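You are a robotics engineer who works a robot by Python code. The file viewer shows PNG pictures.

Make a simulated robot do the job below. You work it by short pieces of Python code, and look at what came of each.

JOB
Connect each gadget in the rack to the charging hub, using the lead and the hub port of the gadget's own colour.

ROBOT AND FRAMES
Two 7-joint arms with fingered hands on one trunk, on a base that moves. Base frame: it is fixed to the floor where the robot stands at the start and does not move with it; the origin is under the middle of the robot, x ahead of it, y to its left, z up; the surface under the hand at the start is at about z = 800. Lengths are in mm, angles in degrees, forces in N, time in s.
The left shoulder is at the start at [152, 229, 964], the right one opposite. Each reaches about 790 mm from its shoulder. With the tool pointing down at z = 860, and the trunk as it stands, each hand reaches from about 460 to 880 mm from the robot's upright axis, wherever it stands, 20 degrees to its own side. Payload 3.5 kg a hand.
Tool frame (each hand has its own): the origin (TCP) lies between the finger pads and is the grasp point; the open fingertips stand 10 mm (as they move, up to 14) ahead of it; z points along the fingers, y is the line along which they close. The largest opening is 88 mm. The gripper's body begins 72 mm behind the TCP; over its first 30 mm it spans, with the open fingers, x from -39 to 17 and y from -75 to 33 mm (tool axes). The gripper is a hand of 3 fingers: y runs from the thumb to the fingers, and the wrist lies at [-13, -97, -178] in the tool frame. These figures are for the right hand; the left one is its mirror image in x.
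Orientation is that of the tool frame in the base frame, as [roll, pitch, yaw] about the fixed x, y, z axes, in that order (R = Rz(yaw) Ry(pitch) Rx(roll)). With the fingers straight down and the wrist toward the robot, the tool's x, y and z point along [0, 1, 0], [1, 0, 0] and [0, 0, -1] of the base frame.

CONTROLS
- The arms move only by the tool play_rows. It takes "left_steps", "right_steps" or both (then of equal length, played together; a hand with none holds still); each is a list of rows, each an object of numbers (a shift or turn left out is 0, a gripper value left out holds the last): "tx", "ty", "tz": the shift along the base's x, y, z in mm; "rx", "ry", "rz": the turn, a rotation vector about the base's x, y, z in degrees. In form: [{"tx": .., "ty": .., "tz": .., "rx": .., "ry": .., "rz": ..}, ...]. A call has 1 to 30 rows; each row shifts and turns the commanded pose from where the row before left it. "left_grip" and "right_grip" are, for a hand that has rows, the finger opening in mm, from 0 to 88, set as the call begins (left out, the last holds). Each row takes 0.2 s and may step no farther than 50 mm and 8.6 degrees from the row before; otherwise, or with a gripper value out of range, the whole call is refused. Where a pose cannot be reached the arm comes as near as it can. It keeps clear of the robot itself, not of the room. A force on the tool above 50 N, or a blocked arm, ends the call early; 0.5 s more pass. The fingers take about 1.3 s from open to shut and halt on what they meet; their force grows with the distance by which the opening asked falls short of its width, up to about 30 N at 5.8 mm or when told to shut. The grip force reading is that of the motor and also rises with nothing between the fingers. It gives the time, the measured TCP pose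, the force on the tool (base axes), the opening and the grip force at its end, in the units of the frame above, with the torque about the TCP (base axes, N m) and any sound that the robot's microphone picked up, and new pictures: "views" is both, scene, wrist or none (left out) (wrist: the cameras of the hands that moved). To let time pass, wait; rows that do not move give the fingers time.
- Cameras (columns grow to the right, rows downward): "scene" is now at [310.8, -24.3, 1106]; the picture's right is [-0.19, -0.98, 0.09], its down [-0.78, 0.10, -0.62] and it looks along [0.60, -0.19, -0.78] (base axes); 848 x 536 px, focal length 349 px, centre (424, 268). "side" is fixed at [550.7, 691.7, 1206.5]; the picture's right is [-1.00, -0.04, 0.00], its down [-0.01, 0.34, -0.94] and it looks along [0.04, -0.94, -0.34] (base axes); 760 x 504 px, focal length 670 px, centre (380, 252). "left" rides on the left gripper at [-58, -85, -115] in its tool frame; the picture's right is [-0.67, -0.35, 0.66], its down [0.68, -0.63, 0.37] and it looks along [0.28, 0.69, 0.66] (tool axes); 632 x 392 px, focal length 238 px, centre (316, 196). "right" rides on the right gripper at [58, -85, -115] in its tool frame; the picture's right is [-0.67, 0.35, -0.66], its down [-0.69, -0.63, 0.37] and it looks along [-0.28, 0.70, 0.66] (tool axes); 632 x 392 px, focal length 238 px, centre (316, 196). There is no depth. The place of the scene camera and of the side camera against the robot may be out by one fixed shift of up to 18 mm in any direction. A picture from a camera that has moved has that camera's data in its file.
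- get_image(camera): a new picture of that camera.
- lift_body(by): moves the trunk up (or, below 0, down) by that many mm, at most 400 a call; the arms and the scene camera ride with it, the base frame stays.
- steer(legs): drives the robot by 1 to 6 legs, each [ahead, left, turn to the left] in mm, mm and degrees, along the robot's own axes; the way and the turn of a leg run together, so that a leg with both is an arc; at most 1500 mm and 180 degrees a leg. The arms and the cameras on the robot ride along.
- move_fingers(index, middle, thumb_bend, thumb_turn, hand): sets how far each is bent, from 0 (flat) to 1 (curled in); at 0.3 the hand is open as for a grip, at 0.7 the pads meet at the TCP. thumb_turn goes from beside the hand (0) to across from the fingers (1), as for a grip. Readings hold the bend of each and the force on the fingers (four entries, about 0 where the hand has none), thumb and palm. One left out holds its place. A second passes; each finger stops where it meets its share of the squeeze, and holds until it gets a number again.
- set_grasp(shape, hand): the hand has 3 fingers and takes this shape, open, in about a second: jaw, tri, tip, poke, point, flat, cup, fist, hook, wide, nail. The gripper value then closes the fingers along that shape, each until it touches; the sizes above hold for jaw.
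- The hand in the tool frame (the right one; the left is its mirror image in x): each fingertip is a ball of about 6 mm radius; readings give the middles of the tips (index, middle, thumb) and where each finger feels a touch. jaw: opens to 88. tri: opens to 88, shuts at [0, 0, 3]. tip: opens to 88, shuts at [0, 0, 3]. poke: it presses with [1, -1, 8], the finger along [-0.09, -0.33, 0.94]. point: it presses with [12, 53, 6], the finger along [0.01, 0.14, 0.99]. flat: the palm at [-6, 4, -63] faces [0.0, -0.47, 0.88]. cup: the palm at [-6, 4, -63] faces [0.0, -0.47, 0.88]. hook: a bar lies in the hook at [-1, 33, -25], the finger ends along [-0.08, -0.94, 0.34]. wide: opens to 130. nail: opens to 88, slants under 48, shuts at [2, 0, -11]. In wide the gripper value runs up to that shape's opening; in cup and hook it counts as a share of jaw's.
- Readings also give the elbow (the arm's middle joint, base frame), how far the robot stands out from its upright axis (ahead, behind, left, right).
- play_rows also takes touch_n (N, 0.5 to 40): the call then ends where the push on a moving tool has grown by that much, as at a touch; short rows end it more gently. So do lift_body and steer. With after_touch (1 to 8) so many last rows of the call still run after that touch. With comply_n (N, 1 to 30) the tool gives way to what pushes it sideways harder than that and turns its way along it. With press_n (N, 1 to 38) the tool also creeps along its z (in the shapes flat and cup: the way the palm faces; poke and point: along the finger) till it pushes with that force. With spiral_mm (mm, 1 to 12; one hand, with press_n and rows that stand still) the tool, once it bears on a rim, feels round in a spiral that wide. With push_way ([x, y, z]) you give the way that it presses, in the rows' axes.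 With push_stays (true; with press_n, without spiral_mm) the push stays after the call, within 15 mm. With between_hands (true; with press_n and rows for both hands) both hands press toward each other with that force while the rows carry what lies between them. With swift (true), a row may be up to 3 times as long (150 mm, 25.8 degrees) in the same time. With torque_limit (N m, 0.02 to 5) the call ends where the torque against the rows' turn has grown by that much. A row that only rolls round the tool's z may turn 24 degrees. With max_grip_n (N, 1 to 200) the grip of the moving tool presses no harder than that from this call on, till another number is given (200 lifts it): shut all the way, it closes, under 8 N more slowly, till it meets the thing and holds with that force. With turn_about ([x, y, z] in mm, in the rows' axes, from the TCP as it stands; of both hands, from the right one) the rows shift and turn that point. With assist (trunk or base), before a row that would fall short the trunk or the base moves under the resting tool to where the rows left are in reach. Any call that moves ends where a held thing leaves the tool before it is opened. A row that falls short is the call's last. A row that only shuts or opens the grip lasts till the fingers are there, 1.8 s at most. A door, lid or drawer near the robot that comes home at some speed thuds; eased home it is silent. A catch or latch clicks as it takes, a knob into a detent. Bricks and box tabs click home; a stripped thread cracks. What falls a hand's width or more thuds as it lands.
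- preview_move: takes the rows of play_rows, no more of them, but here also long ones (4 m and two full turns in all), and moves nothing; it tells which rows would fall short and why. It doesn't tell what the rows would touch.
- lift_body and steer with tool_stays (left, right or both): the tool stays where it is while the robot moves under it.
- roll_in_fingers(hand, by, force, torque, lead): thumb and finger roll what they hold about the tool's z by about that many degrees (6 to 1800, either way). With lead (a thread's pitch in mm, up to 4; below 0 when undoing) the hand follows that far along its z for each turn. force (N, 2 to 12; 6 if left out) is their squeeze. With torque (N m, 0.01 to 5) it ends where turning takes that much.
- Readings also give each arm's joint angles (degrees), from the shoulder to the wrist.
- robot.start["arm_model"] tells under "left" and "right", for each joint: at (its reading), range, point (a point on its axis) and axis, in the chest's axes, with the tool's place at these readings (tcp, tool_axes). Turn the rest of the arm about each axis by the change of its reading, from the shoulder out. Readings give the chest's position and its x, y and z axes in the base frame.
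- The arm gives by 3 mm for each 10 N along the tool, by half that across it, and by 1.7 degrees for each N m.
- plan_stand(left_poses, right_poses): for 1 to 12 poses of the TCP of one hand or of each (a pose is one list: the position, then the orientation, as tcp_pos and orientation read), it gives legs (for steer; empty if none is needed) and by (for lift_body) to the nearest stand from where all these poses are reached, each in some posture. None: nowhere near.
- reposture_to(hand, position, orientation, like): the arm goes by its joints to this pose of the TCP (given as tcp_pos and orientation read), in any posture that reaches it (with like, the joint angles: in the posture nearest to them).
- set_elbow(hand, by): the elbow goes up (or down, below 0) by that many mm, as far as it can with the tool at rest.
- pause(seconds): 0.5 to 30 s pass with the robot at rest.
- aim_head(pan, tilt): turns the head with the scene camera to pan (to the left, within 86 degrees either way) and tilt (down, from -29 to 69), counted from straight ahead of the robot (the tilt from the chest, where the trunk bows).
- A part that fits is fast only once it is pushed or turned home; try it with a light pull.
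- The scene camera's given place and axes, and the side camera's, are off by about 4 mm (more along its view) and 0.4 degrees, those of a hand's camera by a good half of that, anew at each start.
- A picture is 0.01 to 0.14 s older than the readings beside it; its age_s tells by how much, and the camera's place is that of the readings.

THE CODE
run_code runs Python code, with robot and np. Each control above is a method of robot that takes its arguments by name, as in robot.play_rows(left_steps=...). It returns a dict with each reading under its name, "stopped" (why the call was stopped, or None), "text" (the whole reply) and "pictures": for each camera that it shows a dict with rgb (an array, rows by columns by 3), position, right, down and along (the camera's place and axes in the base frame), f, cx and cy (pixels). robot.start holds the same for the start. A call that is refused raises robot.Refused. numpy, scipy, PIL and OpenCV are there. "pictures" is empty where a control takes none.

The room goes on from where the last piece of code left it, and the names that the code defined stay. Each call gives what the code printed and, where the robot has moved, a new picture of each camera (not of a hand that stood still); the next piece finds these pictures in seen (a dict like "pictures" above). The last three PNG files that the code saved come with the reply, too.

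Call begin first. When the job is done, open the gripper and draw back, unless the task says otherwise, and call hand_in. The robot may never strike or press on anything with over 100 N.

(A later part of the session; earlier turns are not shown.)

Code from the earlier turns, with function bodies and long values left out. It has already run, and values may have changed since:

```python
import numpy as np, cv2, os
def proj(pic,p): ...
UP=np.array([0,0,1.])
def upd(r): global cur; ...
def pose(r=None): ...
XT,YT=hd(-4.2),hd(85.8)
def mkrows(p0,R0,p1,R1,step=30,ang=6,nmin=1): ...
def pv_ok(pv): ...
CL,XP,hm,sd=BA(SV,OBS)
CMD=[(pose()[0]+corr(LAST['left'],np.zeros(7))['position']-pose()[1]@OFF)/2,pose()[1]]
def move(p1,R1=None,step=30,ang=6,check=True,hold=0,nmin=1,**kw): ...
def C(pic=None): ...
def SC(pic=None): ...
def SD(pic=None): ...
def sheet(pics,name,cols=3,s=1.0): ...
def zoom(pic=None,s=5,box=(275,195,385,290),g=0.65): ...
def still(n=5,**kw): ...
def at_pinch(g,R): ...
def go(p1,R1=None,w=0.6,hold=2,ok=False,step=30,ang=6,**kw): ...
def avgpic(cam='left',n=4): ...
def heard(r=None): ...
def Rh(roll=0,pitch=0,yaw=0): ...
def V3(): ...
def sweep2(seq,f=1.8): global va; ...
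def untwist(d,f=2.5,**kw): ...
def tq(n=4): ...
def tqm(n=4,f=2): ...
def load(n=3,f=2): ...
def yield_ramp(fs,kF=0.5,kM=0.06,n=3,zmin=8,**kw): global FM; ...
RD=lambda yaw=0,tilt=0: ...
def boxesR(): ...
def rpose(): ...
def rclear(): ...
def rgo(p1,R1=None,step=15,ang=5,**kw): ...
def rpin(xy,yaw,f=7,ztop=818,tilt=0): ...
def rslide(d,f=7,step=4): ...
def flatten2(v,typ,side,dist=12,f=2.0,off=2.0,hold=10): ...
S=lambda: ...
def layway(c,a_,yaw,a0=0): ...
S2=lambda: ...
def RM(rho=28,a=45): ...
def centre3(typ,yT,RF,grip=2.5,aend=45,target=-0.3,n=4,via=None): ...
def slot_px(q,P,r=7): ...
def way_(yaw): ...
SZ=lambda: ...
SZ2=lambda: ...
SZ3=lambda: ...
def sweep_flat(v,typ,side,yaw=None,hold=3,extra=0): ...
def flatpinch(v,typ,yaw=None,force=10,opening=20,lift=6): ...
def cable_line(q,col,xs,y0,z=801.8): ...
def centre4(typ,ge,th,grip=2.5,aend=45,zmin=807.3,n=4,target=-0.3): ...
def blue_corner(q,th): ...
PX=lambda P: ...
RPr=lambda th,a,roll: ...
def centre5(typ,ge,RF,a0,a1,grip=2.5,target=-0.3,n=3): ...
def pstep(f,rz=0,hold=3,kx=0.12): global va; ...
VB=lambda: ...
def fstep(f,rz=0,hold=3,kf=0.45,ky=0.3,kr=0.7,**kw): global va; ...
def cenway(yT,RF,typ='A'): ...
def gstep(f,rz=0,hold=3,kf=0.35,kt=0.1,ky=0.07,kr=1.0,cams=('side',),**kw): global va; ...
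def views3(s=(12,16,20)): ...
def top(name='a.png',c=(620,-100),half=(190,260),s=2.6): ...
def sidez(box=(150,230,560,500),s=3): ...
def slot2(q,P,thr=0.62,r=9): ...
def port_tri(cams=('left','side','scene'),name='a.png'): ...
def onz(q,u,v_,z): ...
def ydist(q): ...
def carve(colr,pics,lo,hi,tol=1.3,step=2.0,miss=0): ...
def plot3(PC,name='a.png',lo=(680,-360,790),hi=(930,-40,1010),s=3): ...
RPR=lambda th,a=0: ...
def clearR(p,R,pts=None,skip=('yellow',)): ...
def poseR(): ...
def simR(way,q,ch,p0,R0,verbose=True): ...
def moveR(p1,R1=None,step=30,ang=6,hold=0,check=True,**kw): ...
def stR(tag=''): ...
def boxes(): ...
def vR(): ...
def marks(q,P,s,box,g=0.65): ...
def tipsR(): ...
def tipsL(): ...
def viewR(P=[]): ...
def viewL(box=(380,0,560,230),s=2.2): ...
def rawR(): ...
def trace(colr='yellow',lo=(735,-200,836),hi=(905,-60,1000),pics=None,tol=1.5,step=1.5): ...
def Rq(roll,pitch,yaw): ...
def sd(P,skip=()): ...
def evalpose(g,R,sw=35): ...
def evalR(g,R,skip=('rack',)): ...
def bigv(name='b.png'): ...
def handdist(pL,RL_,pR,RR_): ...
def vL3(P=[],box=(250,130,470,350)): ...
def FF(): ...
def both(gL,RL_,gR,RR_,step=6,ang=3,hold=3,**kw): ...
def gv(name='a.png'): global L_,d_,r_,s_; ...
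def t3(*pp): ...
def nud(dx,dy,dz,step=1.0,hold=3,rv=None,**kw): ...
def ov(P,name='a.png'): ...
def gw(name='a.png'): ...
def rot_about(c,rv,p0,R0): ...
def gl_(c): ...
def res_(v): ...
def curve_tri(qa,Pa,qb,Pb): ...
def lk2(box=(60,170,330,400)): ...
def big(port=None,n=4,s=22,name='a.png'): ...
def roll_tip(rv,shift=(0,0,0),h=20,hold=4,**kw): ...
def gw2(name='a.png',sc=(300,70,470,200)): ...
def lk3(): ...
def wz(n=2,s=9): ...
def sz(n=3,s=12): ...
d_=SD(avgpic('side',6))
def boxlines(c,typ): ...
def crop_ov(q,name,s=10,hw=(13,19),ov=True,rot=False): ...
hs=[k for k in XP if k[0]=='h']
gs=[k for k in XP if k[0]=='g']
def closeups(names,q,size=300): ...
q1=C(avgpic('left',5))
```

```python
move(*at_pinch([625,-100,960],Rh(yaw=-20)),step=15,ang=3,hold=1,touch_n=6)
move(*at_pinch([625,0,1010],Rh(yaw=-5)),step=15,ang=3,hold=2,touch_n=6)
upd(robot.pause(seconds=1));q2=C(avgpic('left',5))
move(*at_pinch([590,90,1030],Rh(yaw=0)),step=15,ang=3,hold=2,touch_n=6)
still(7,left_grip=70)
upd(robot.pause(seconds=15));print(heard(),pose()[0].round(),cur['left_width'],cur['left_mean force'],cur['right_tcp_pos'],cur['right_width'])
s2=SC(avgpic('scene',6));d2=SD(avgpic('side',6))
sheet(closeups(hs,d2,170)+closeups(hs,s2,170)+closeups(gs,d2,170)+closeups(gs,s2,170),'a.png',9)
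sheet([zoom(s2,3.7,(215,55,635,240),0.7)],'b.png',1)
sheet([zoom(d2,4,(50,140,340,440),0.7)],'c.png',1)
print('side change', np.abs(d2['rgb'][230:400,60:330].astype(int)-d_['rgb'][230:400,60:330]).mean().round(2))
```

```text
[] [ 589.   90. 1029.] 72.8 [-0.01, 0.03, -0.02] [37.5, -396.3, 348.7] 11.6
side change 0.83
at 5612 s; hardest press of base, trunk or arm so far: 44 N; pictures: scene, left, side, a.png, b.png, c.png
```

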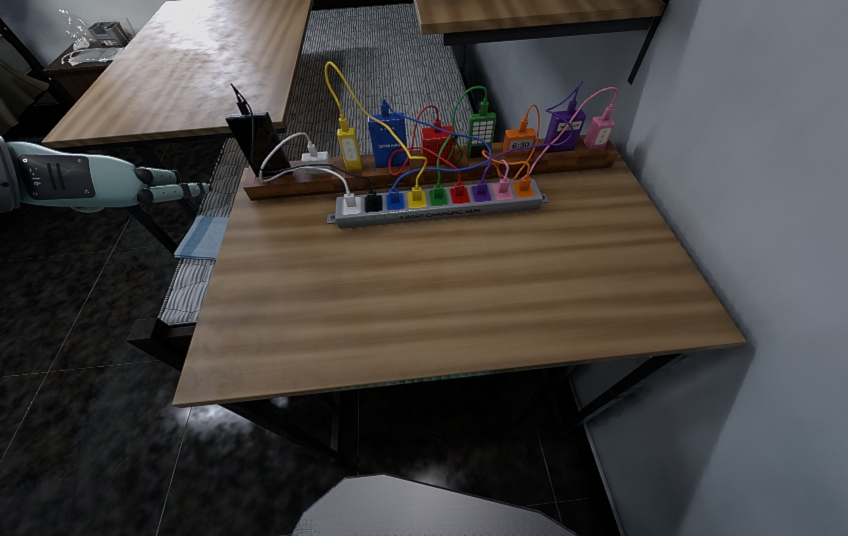

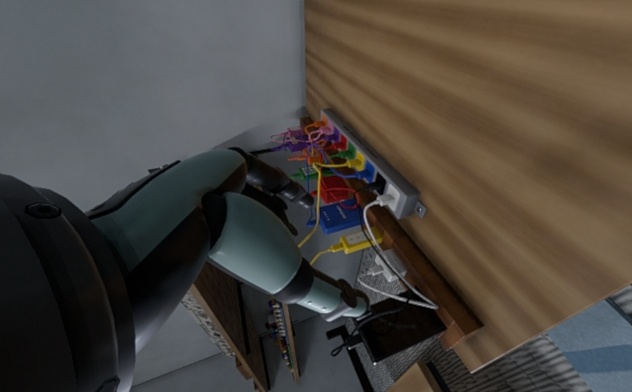

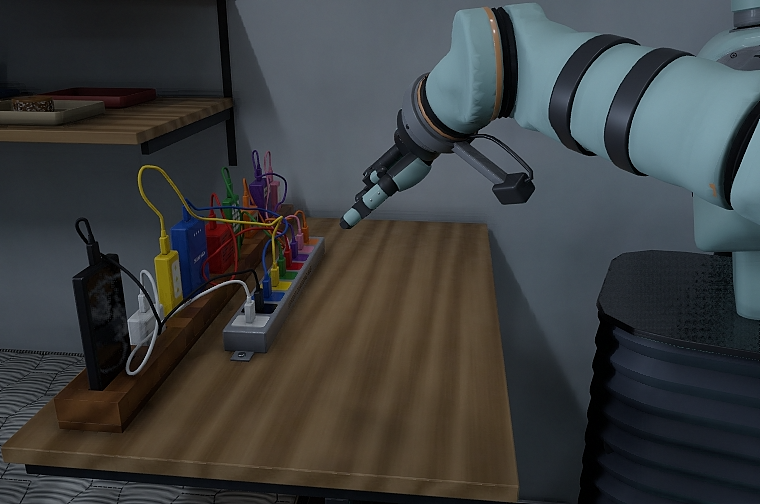

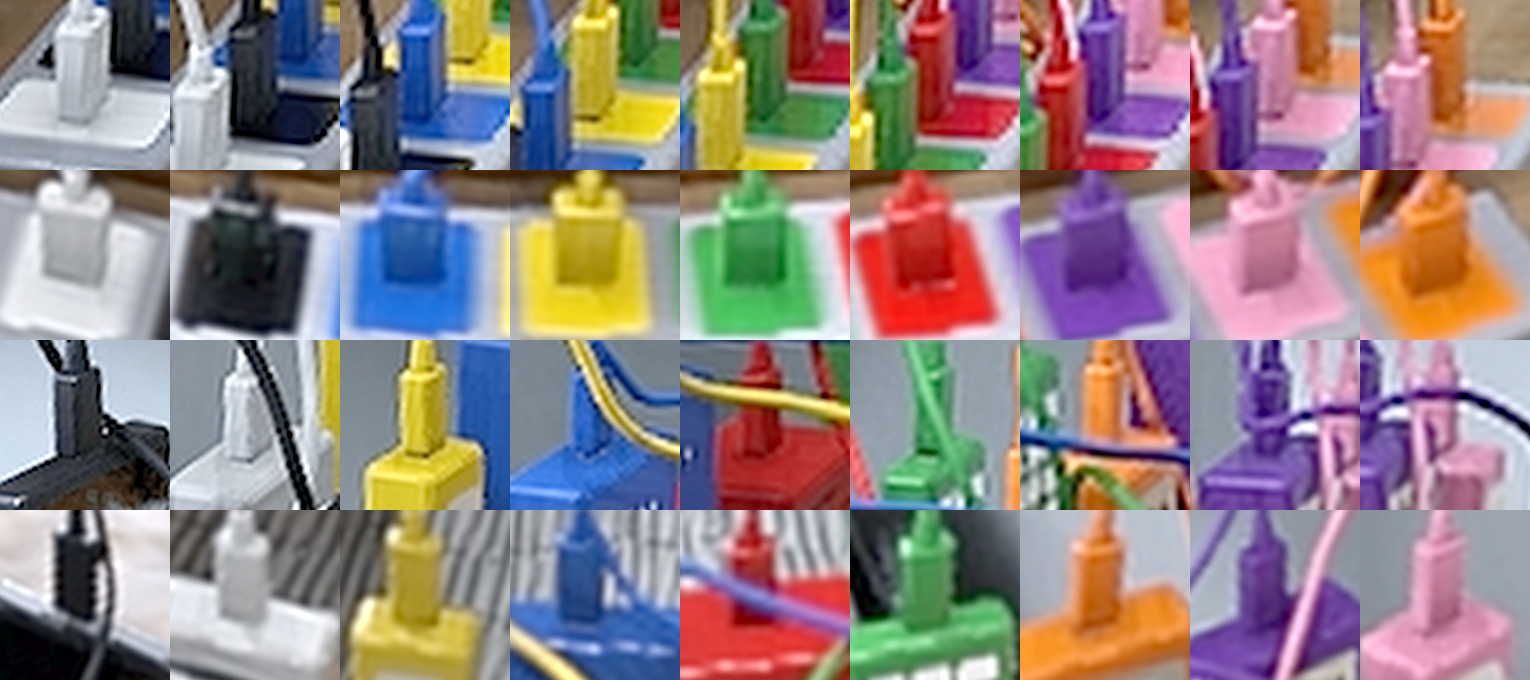

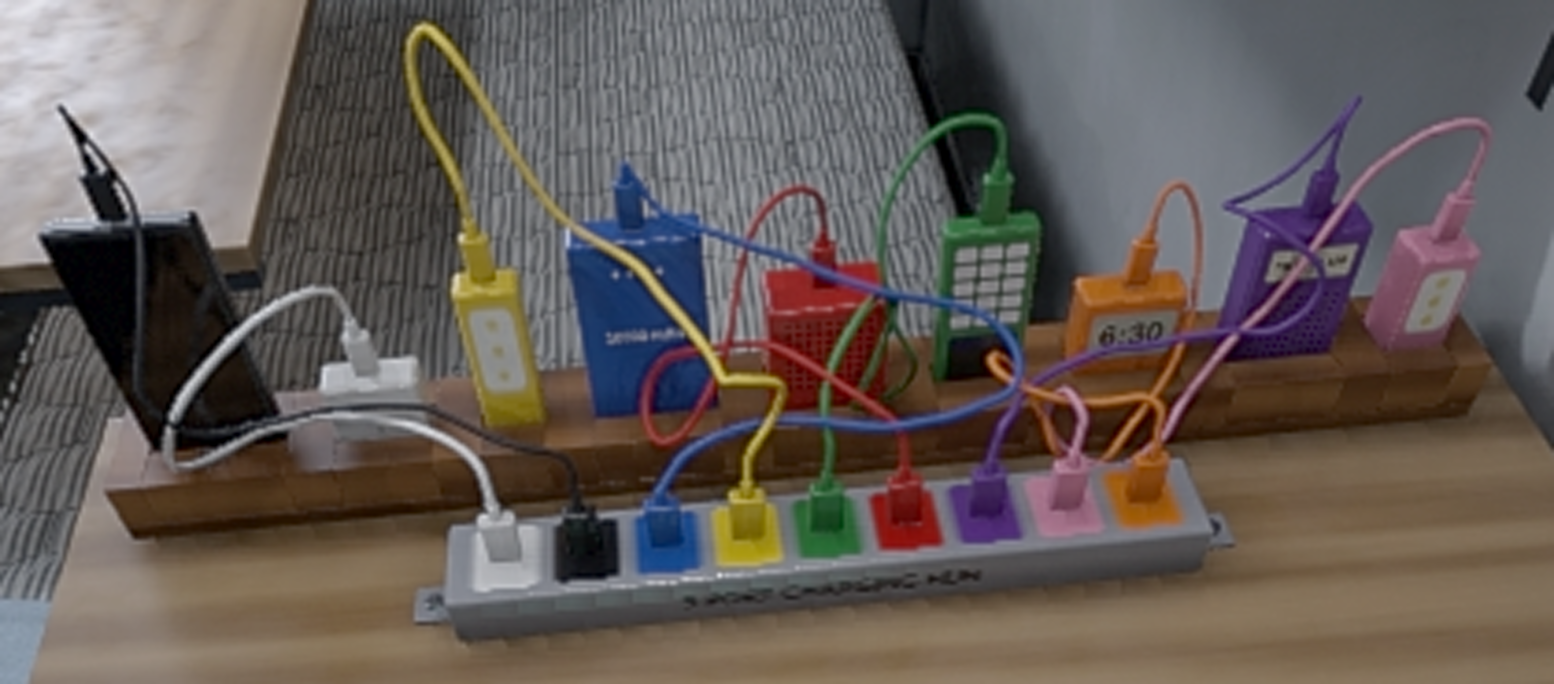

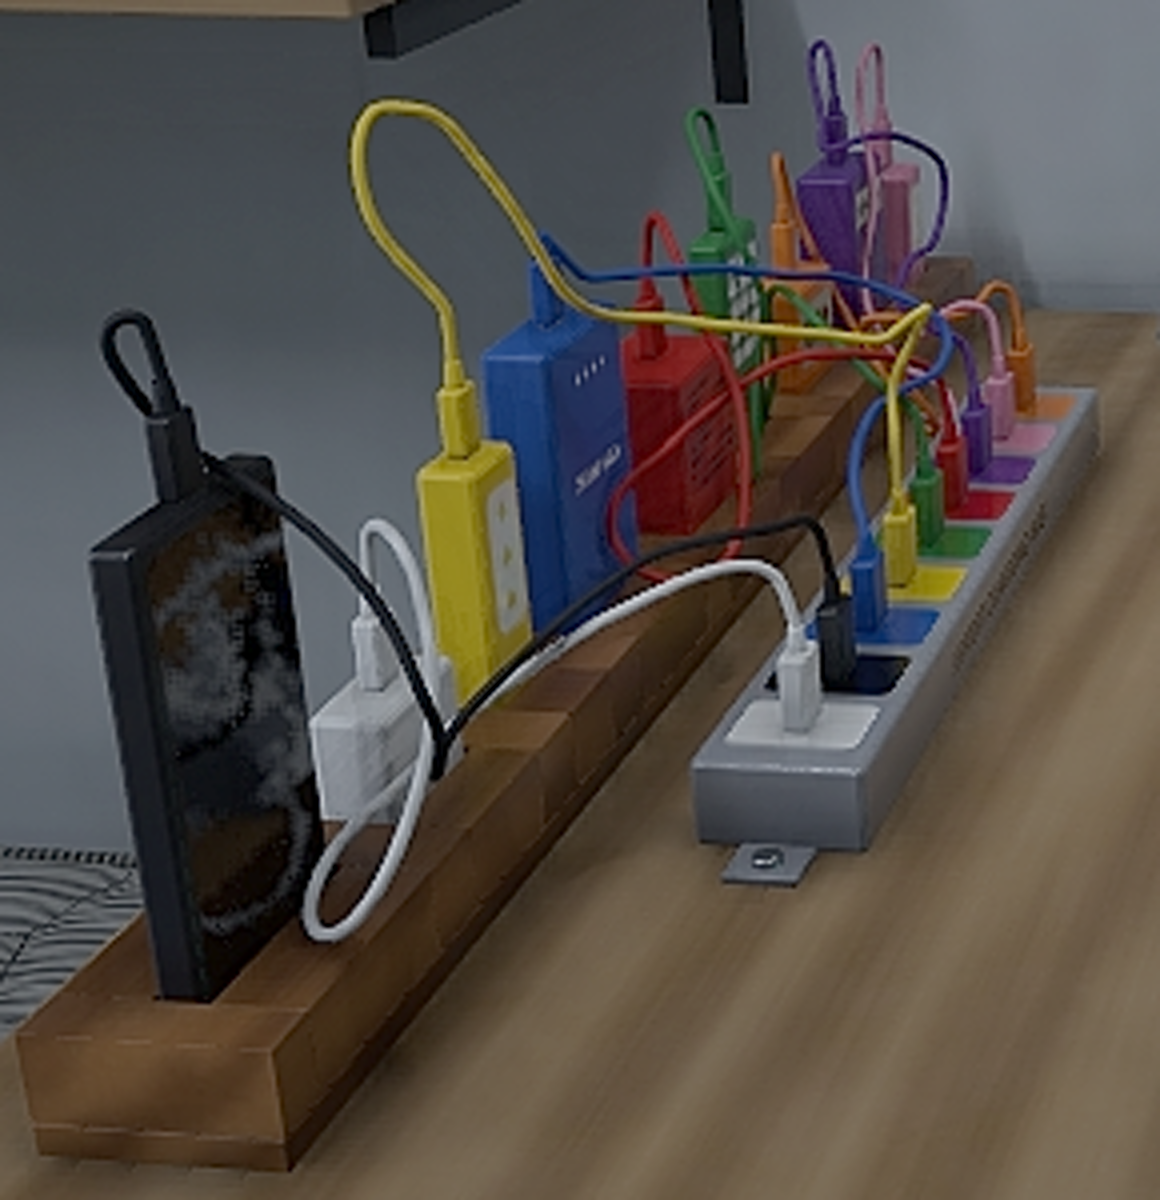

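```python
still(6,left_grip=20)
for g,yaw in (([610,-20,1010],0),([615,-130,960],-10),([615,-230,920],-20),([620,-300,885],-27)):
    move(*at_pinch(g,Rh(yaw=yaw)),step=15,ang=3,hold=1,touch_n=6,views='none');print(pose()[0].round(),cur['left_elbow'],cur['left_joint angles'],cur['stopped'])
    if cur['stopped'] or cur['left_elbow'][2]<960: break
upd(robot.pause(seconds=1));q3=C(avgpic('left',5));print(np.round(q3['position']))
sheet(closeups(hs[4:],q3,500),'a.png',3)
```

```text
[ 608.  -21. 1009.] [388.4, 340.2, 1216.9] [-32.5, 110.9, 41.8, 137.2, 68.4, -31.6, 0.2] None
[ 616. -132.  960.] [470.6, 230.2, 1241.6] [-58.0, 137.6, 57.8, 125.7, 29.5, -22.6, 35.6] None
Traceback (most recent call last):
  File "code845", line 3, in <module>
    move(*at_pinch(g,Rh(yaw=yaw)),step=15,ang=3,hold=1,touch_n=6,views='none');print(pose()[0].round(),cur['left_elbow'],cur['left_joint angles'],cur['stopped'])
    ~~~~^^^^^^^^^^^^^^^^^^^^^^^^^^^^^^^^^^^^^^^^^^^^^^^^^^^^^^^^^^^^^^^^^^^^^^
  File "code20", line 24, in move
    if not pv_ok(pv): raise RuntimeError('preview: '+pv['text'][:500])
                      ^^^^^^^^^^^^^^^^^^^^^^^^^^^^^^^^^^^^^^^^^^^^^^^^
RuntimeError: preview: left hand would fall short: row 5, 6, 7, 8 (row 5: joint 1, 2 at its end (1 is at the shoulder); short by 12.0 mm and 1.0 degrees; another posture of the arm reaches the last pose; with assist the robot looks for a place from which the rows are in reach)
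left fingertips at the last pose, as now bent (base frame): [[610.0, -246.0, 918.0], [595.0, -218.0, 952.0], [622.0, -216.0, 919.0]]
at 5625 s; hardest press of base, trunk or arm so far: 44 N; pictures: scene, left, side
```

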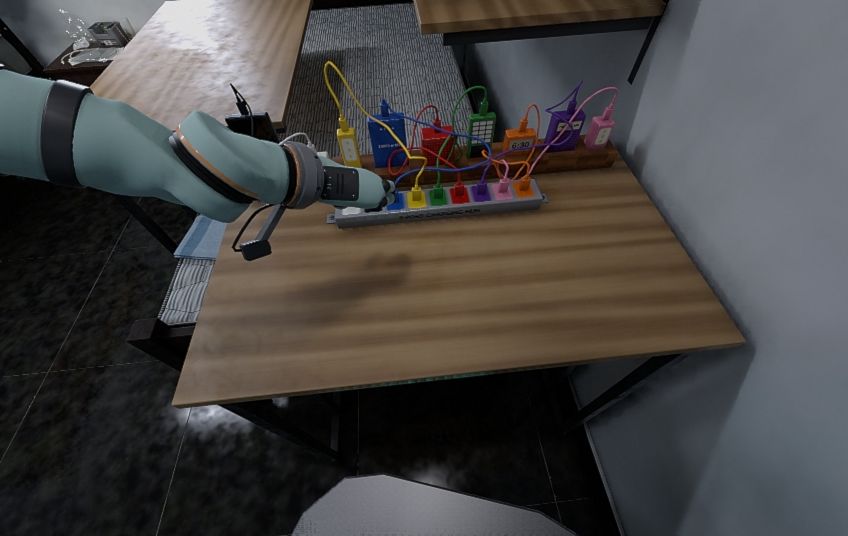

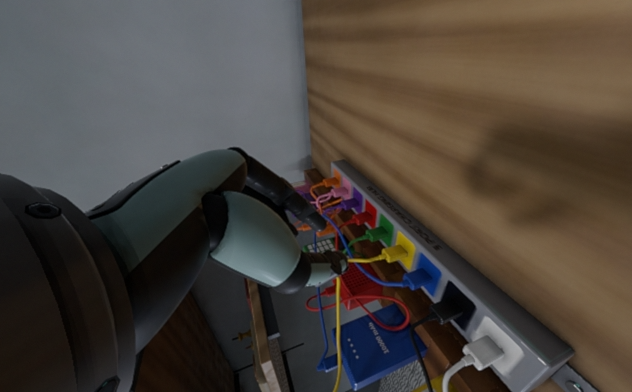

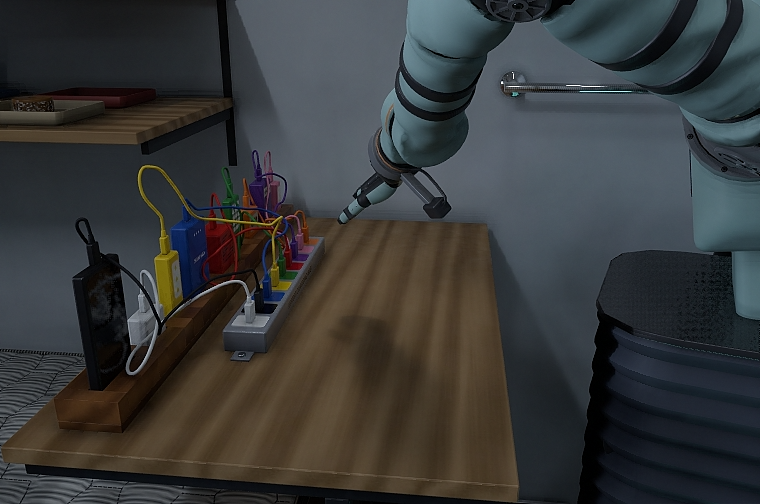

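```python
upd(robot.set_elbow(hand='left',by=-130));print(cur['left_elbow'],cur['left_joint angles'],cur['stopped'],pose()[0].round())
for g,yaw in (([615,-230,920],-18),([620,-320,885],-25)):
    move(*at_pinch(g,Rh(yaw=yaw)),step=15,ang=3,hold=1,touch_n=6,views='none');print(pose()[0].round(),cur['left_elbow'],cur['left_joint angles'],cur['stopped'])
    if cur['stopped'] or cur['left_elbow'][2]<960: break
upd(robot.pause(seconds=1));q3=C(avgpic('left',5));print(np.round(q3['position']))
sheet(closeups(hs[4:],q3,500),'a.png',3)
```

```text
[473.6, 241.5, 1227.4] [-65.7, 136.0, 66.1, 125.3, 36.6, -24.6, 26.5] None [ 616. -132.  960.]
Traceback (most recent call last):
  File "code846", line 3, in <module>
    move(*at_pinch(g,Rh(yaw=yaw)),step=15,ang=3,hold=1,touch_n=6,views='none');print(pose()[0].round(),cur['left_elbow'],cur['left_joint angles'],cur['stopped'])
    ~~~~^^^^^^^^^^^^^^^^^^^^^^^^^^^^^^^^^^^^^^^^^^^^^^^^^^^^^^^^^^^^^^^^^^^^^^
  File "code20", line 24, in move
    if not pv_ok(pv): raise RuntimeError('preview: '+pv['text'][:500])
                      ^^^^^^^^^^^^^^^^^^^^^^^^^^^^^^^^^^^^^^^^^^^^^^^^
RuntimeError: preview: left hand would fall short: row 5, 6, 7, 8 (row 5: joint 1, 2 at its end (1 is at the shoulder); short by 13.0 mm and 1.0 degrees; another posture of the arm reaches the last pose; with assist the robot looks for a place from which the rows are in reach)
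left fingertips at the last pose, as now bent (base frame): [[610.0, -246.0, 918.0], [594.0, -219.0, 952.0], [622.0, -216.0, 919.0]]
at 5626 s; hardest press of base, trunk or arm so far: 44 N; pictures: scene, side
```

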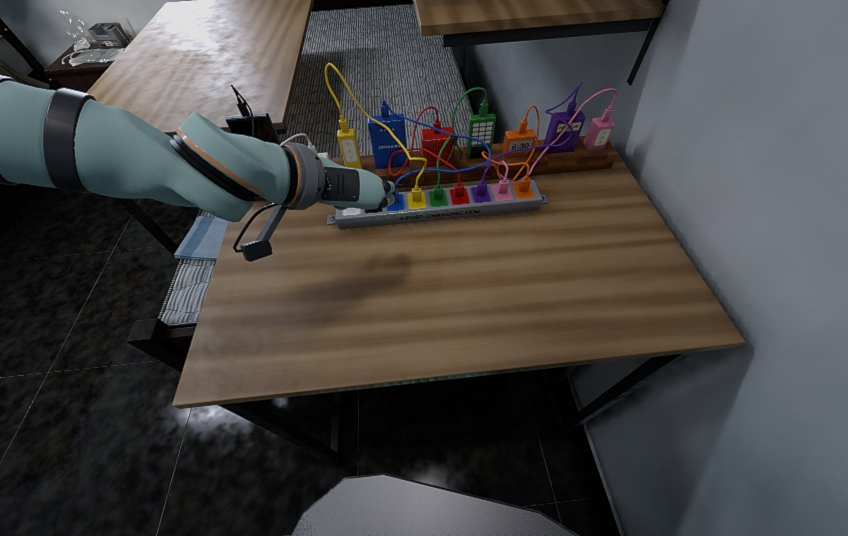

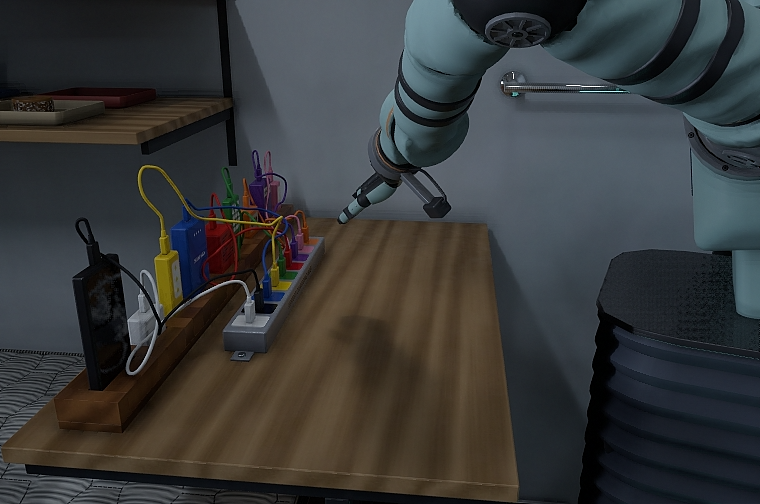

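```python
move(*at_pinch([620,40,1010],Rh()),step=15,ang=3,hold=1,touch_n=6,views='none');print(cur['left_elbow'],cur['left_joint angles'])
upd(robot.set_elbow(hand='left',by=float(1110-cur['left_elbow'][2])));print(cur['left_elbow'],cur['left_joint angles'],cur['stopped'],pose()[0].round())
for g,yaw in (([615,-110,970],-5),([615,-230,925],-15),([620,-320,890],-22)):
    move(*at_pinch(g,Rh(yaw=yaw)),step=15,ang=3,hold=1,touch_n=6,views='none');print(pose()[0].round(),cur['left_elbow'],cur['left_joint angles'],cur['stopped'])
    if cur['stopped'] or cur['left_elbow'][2]<960: break
upd(robot.pause(seconds=1));q3=C(avgpic('left',5));print(np.round(q3['position']))
sheet(closeups(hs[4:],q3,500),'a.png',3)
```

```text
[346.2, 379.8, 1160.2] [-30.9, 94.3, 42.8, 134.6, 92.1, -38.3, -31.0]
[351.4, 378.0, 1106.1] [-13.8, 86.4, 32.1, 135.6, 94.7, -50.6, -29.6] None [ 618.   38. 1010.]
[ 614. -110.  970.] [478.2, 284.0, 1056.6] [44.7, 72.9, -29.1, 136.1, 69.5, -65.4, -0.9] None
[ 614. -231.  925.] [520.5, 176.6, 997.1] [55.8, 50.0, -43.6, 120.4, 62.4, -66.1, -9.9] None
[ 619. -321.  892.] [527.8, 101.2, 979.0] [61.8, 36.4, -50.2, 102.6, 61.0, -58.0, -22.0] None
[ 547. -192.  933.]
code842:7: RuntimeWarning: invalid value encountered in divide
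  out.append((np.clip(im/hi,0,1)**0.7*255).astype(np.uint8))
code842:7: RuntimeWarning: invalid value encountered in cast
  out.append((np.clip(im/hi,0,1)**0.7*255).astype(np.uint8))
at 5652 s; hardest press of base, trunk or arm so far: 44 N; pictures: scene, left, side, a.png
```

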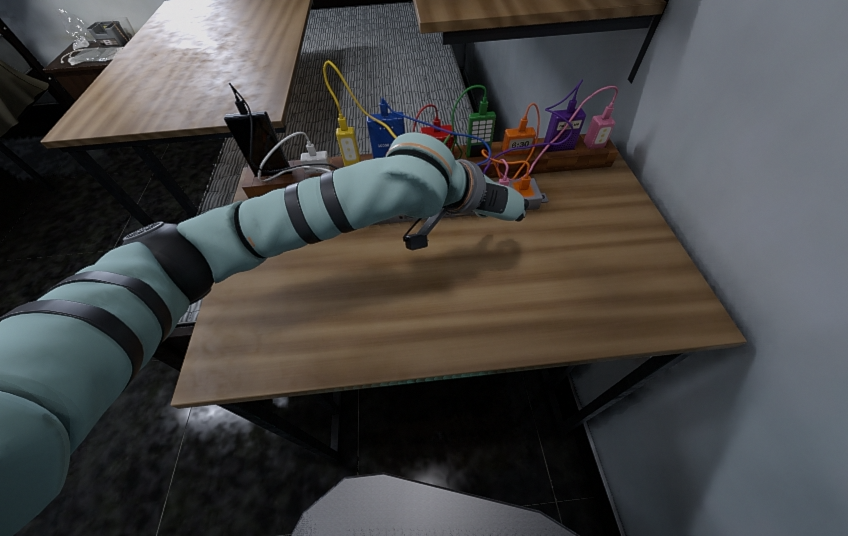

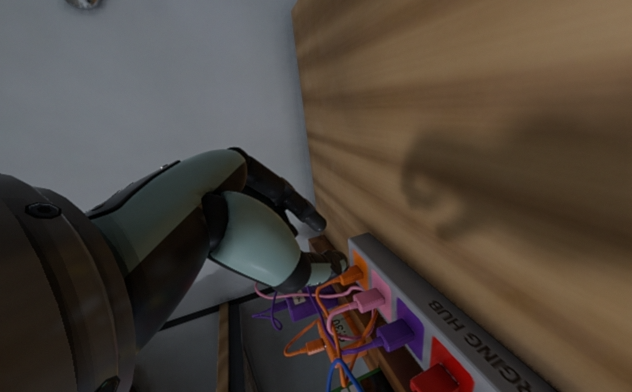

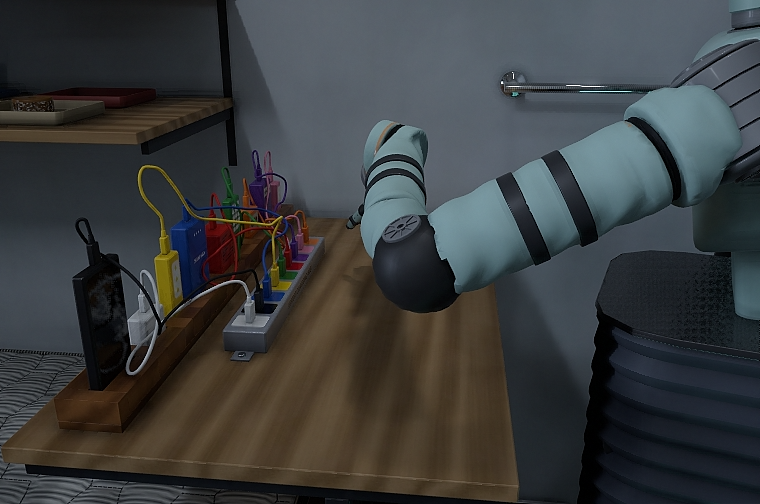

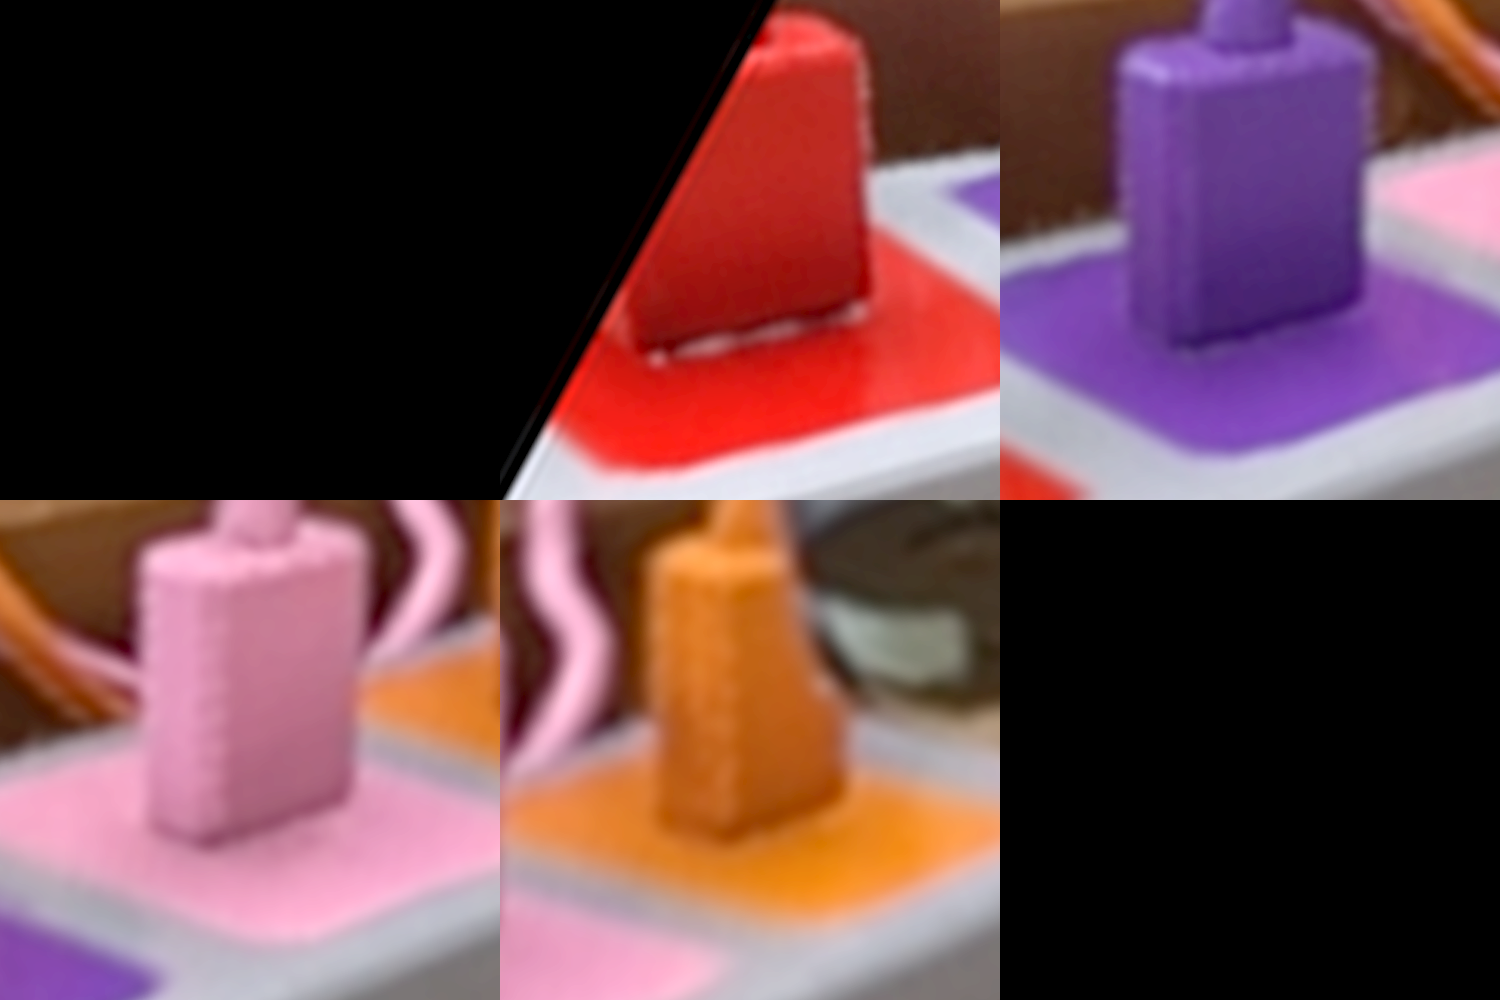

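```python
print(pose()[0].round())
move(*at_pinch([622,-262,880],Rh(yaw=-22)),step=15,ang=3,hold=1,touch_n=6,views='none');print(pose()[0].round(),cur['left_elbow'],cur['stopped'])
upd(robot.pause(seconds=1));q4=C(avgpic('left',6));print(np.round(q4['position']))
def rectify(q,c0,c1,dx,s=12,h=(-6,32)):
    # picture as seen on the upright plane dx in front of the row of hub ports
    L=np.linalg.norm(c1-c0);e=(c1-c0)/L
    a=np.arange(-16,L+16,1/s);z=np.arange(h[1],h[0],-1/s);A,Zz=np.meshgrid(a,z)
    P=c0+XT*dx+A[...,None]*e+Zz[...,None]*UP;uv=proj(q,P.reshape(-1,3))[:,:2].reshape(*A.shape,2).astype(np.float32)
    im=cv2.remap(q['rgb'],uv[...,0],uv[...,1],cv2.INTER_LANCZOS4);im=((im/255.)**0.6*255).astype(np.uint8)
    im2=im.copy()
    for zz in (0,25.3): cv2.line(im2,(0,int((h[1]-zz)*s)),(im.shape[1],int((h[1]-zz)*s)),(0,255,255),1)
    return im,im2
sheet(list(rectify(q4,XP['hgreen'],XP['hpurple'],-3.5)),'a.png',1)
sheet(closeups(hs[4:7],q4,500),'b.png',3)
```

```text
[ 619. -321.  892.]
[ 620. -262.  882.] [516.1, 158.8, 976.7] None
[ 547. -132.  920.]
at 5656 s; hardest press of base, trunk or arm so far: 44 N; pictures: scene, left, side, a.png, b.png
```

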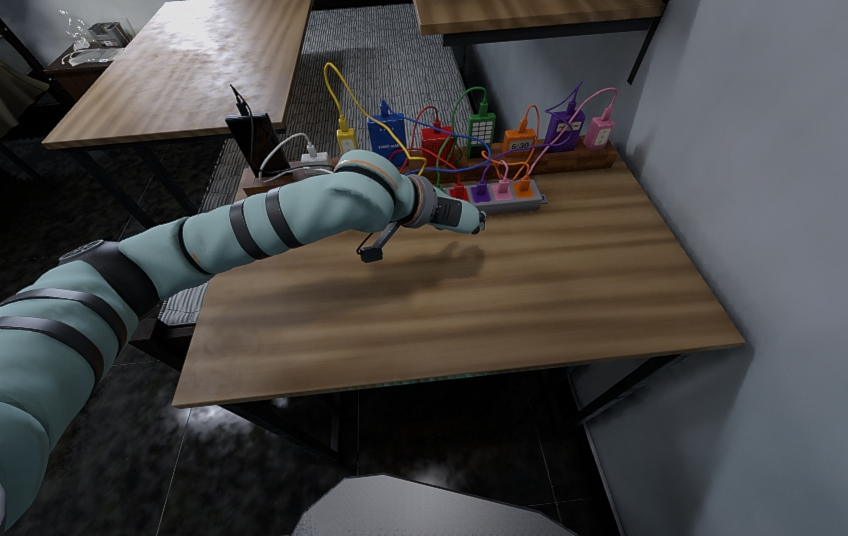

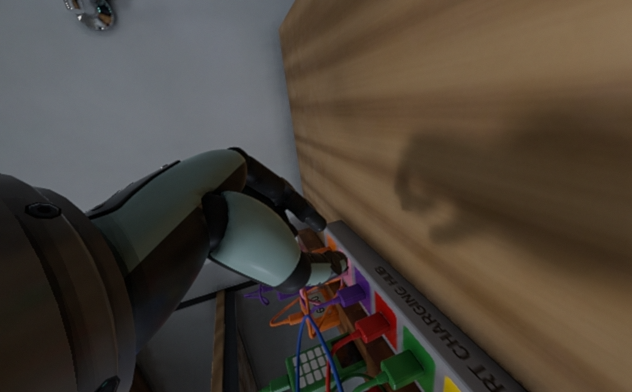

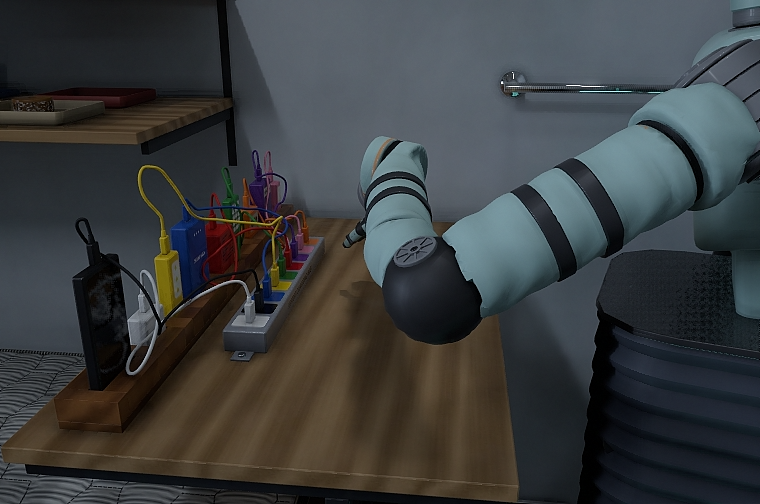

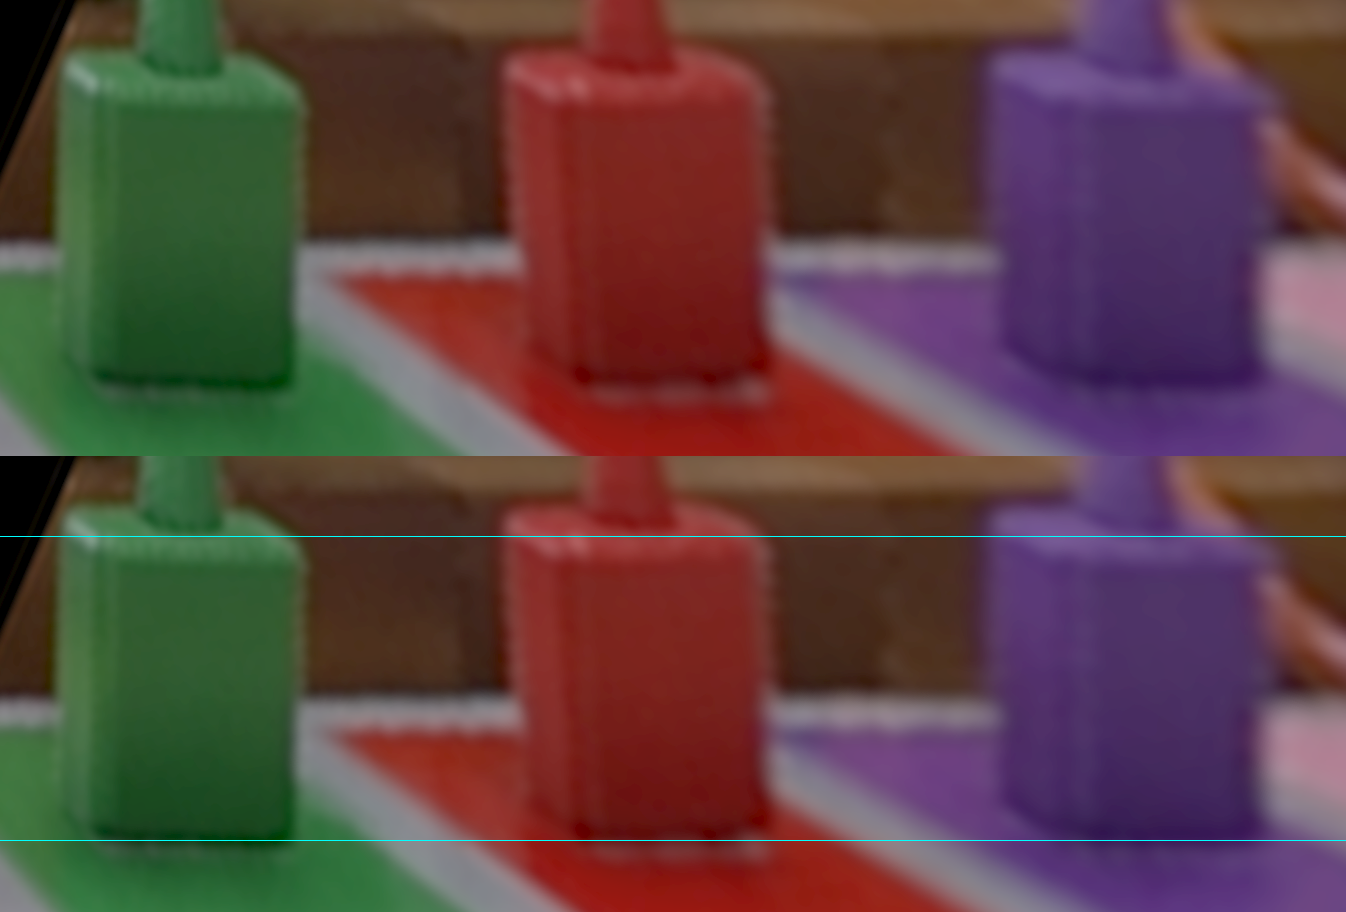

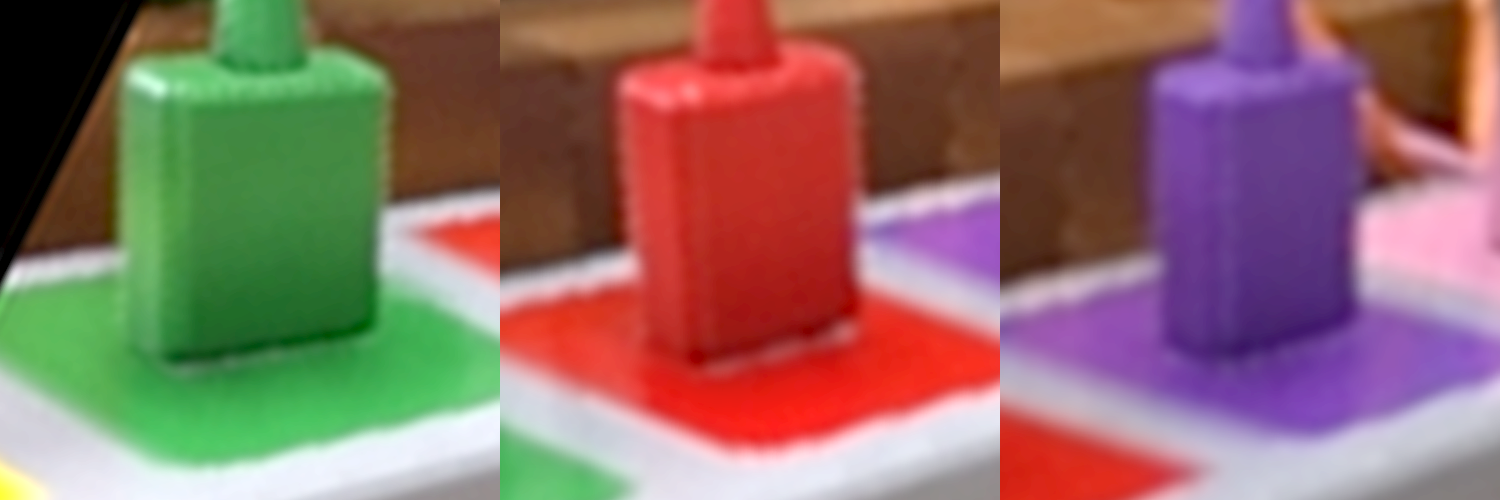

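```python
for g,yaw in (([615,-220,930],-15),([612,-100,980],-5),([600,70,1030],0)):
    move(*at_pinch(g,Rh(yaw=yaw)),step=15,ang=3,hold=1,touch_n=6,views='none');print(pose()[0].round(),cur['left_elbow'],cur['stopped'])
    if cur['stopped']: break
still(7,left_grip=75)
upd(robot.pause(seconds=5));print(heard(),cur['left_width'],cur['left_mean force'])
s3=SC(avgpic('scene',4));d3=SD(avgpic('side',4))
sheet([zoom(s3,3.7,(215,55,635,240),0.7)],'b.png',1)
print('side change', np.abs(d3['rgb'][150:400,60:330].astype(int)-d2['rgb'][150:400,60:330]).mean().round(2))
```

```text
[ 614. -221.  930.] [517.0, 192.5, 1004.0] None
[ 612. -102.  980.] [479.4, 294.1, 1070.1] None
[ 598.   69. 1032.] [318.4, 389.5, 1084.6] None
[] 76.5 [-0.07, -0.02, -0.01]
side change 0.48
at 5680 s; hardest press of base, trunk or arm so far: 44 N; pictures: scene, left, side, b.png
```

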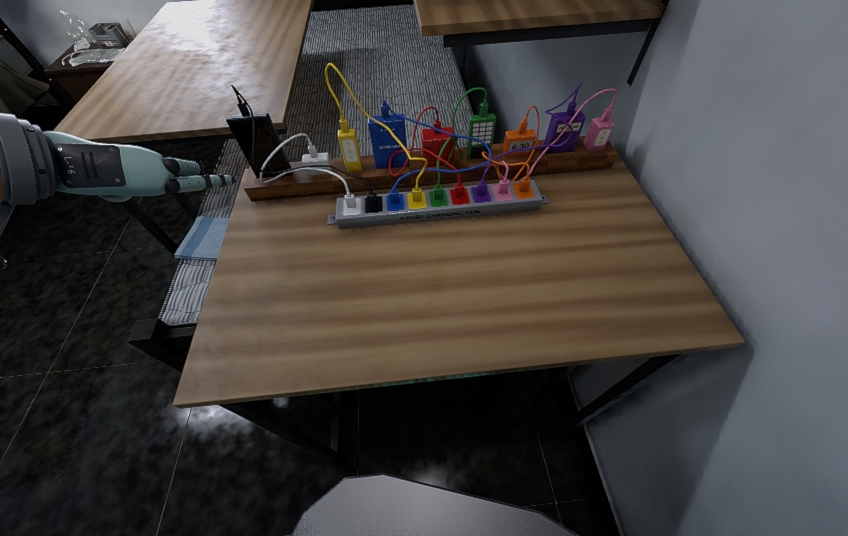

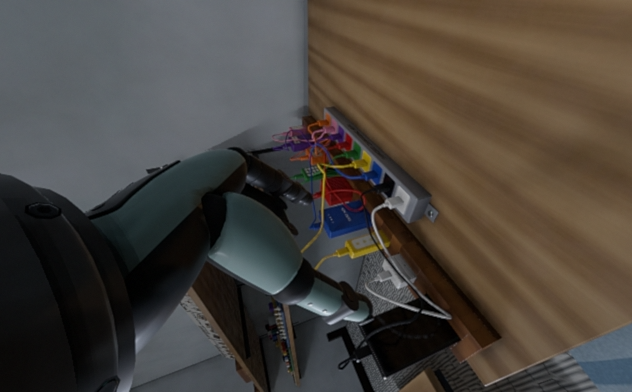

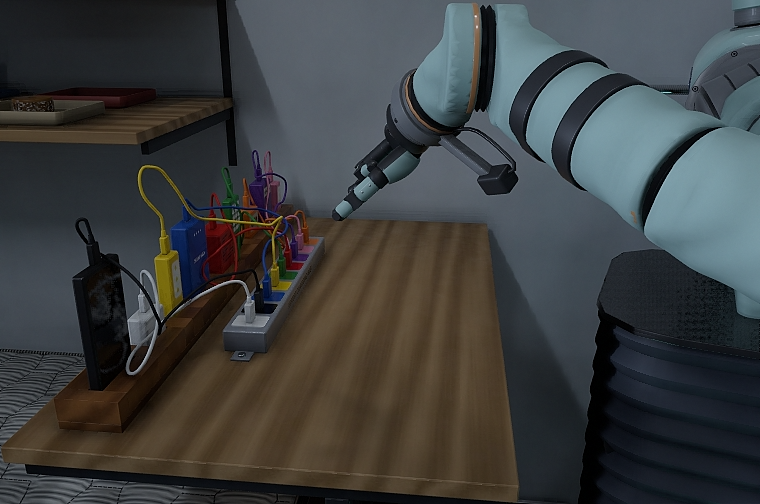

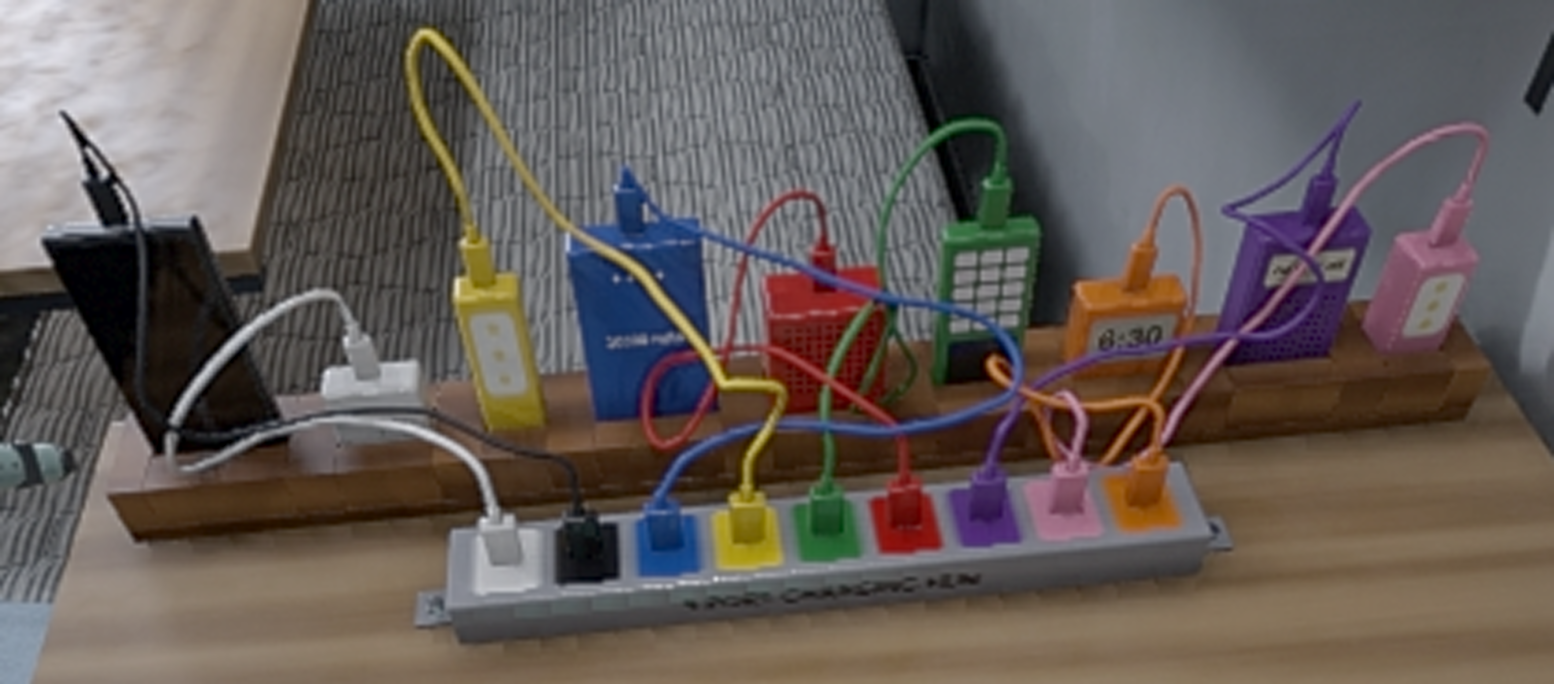

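Request:
hand_in()

```text
Handed in.
```

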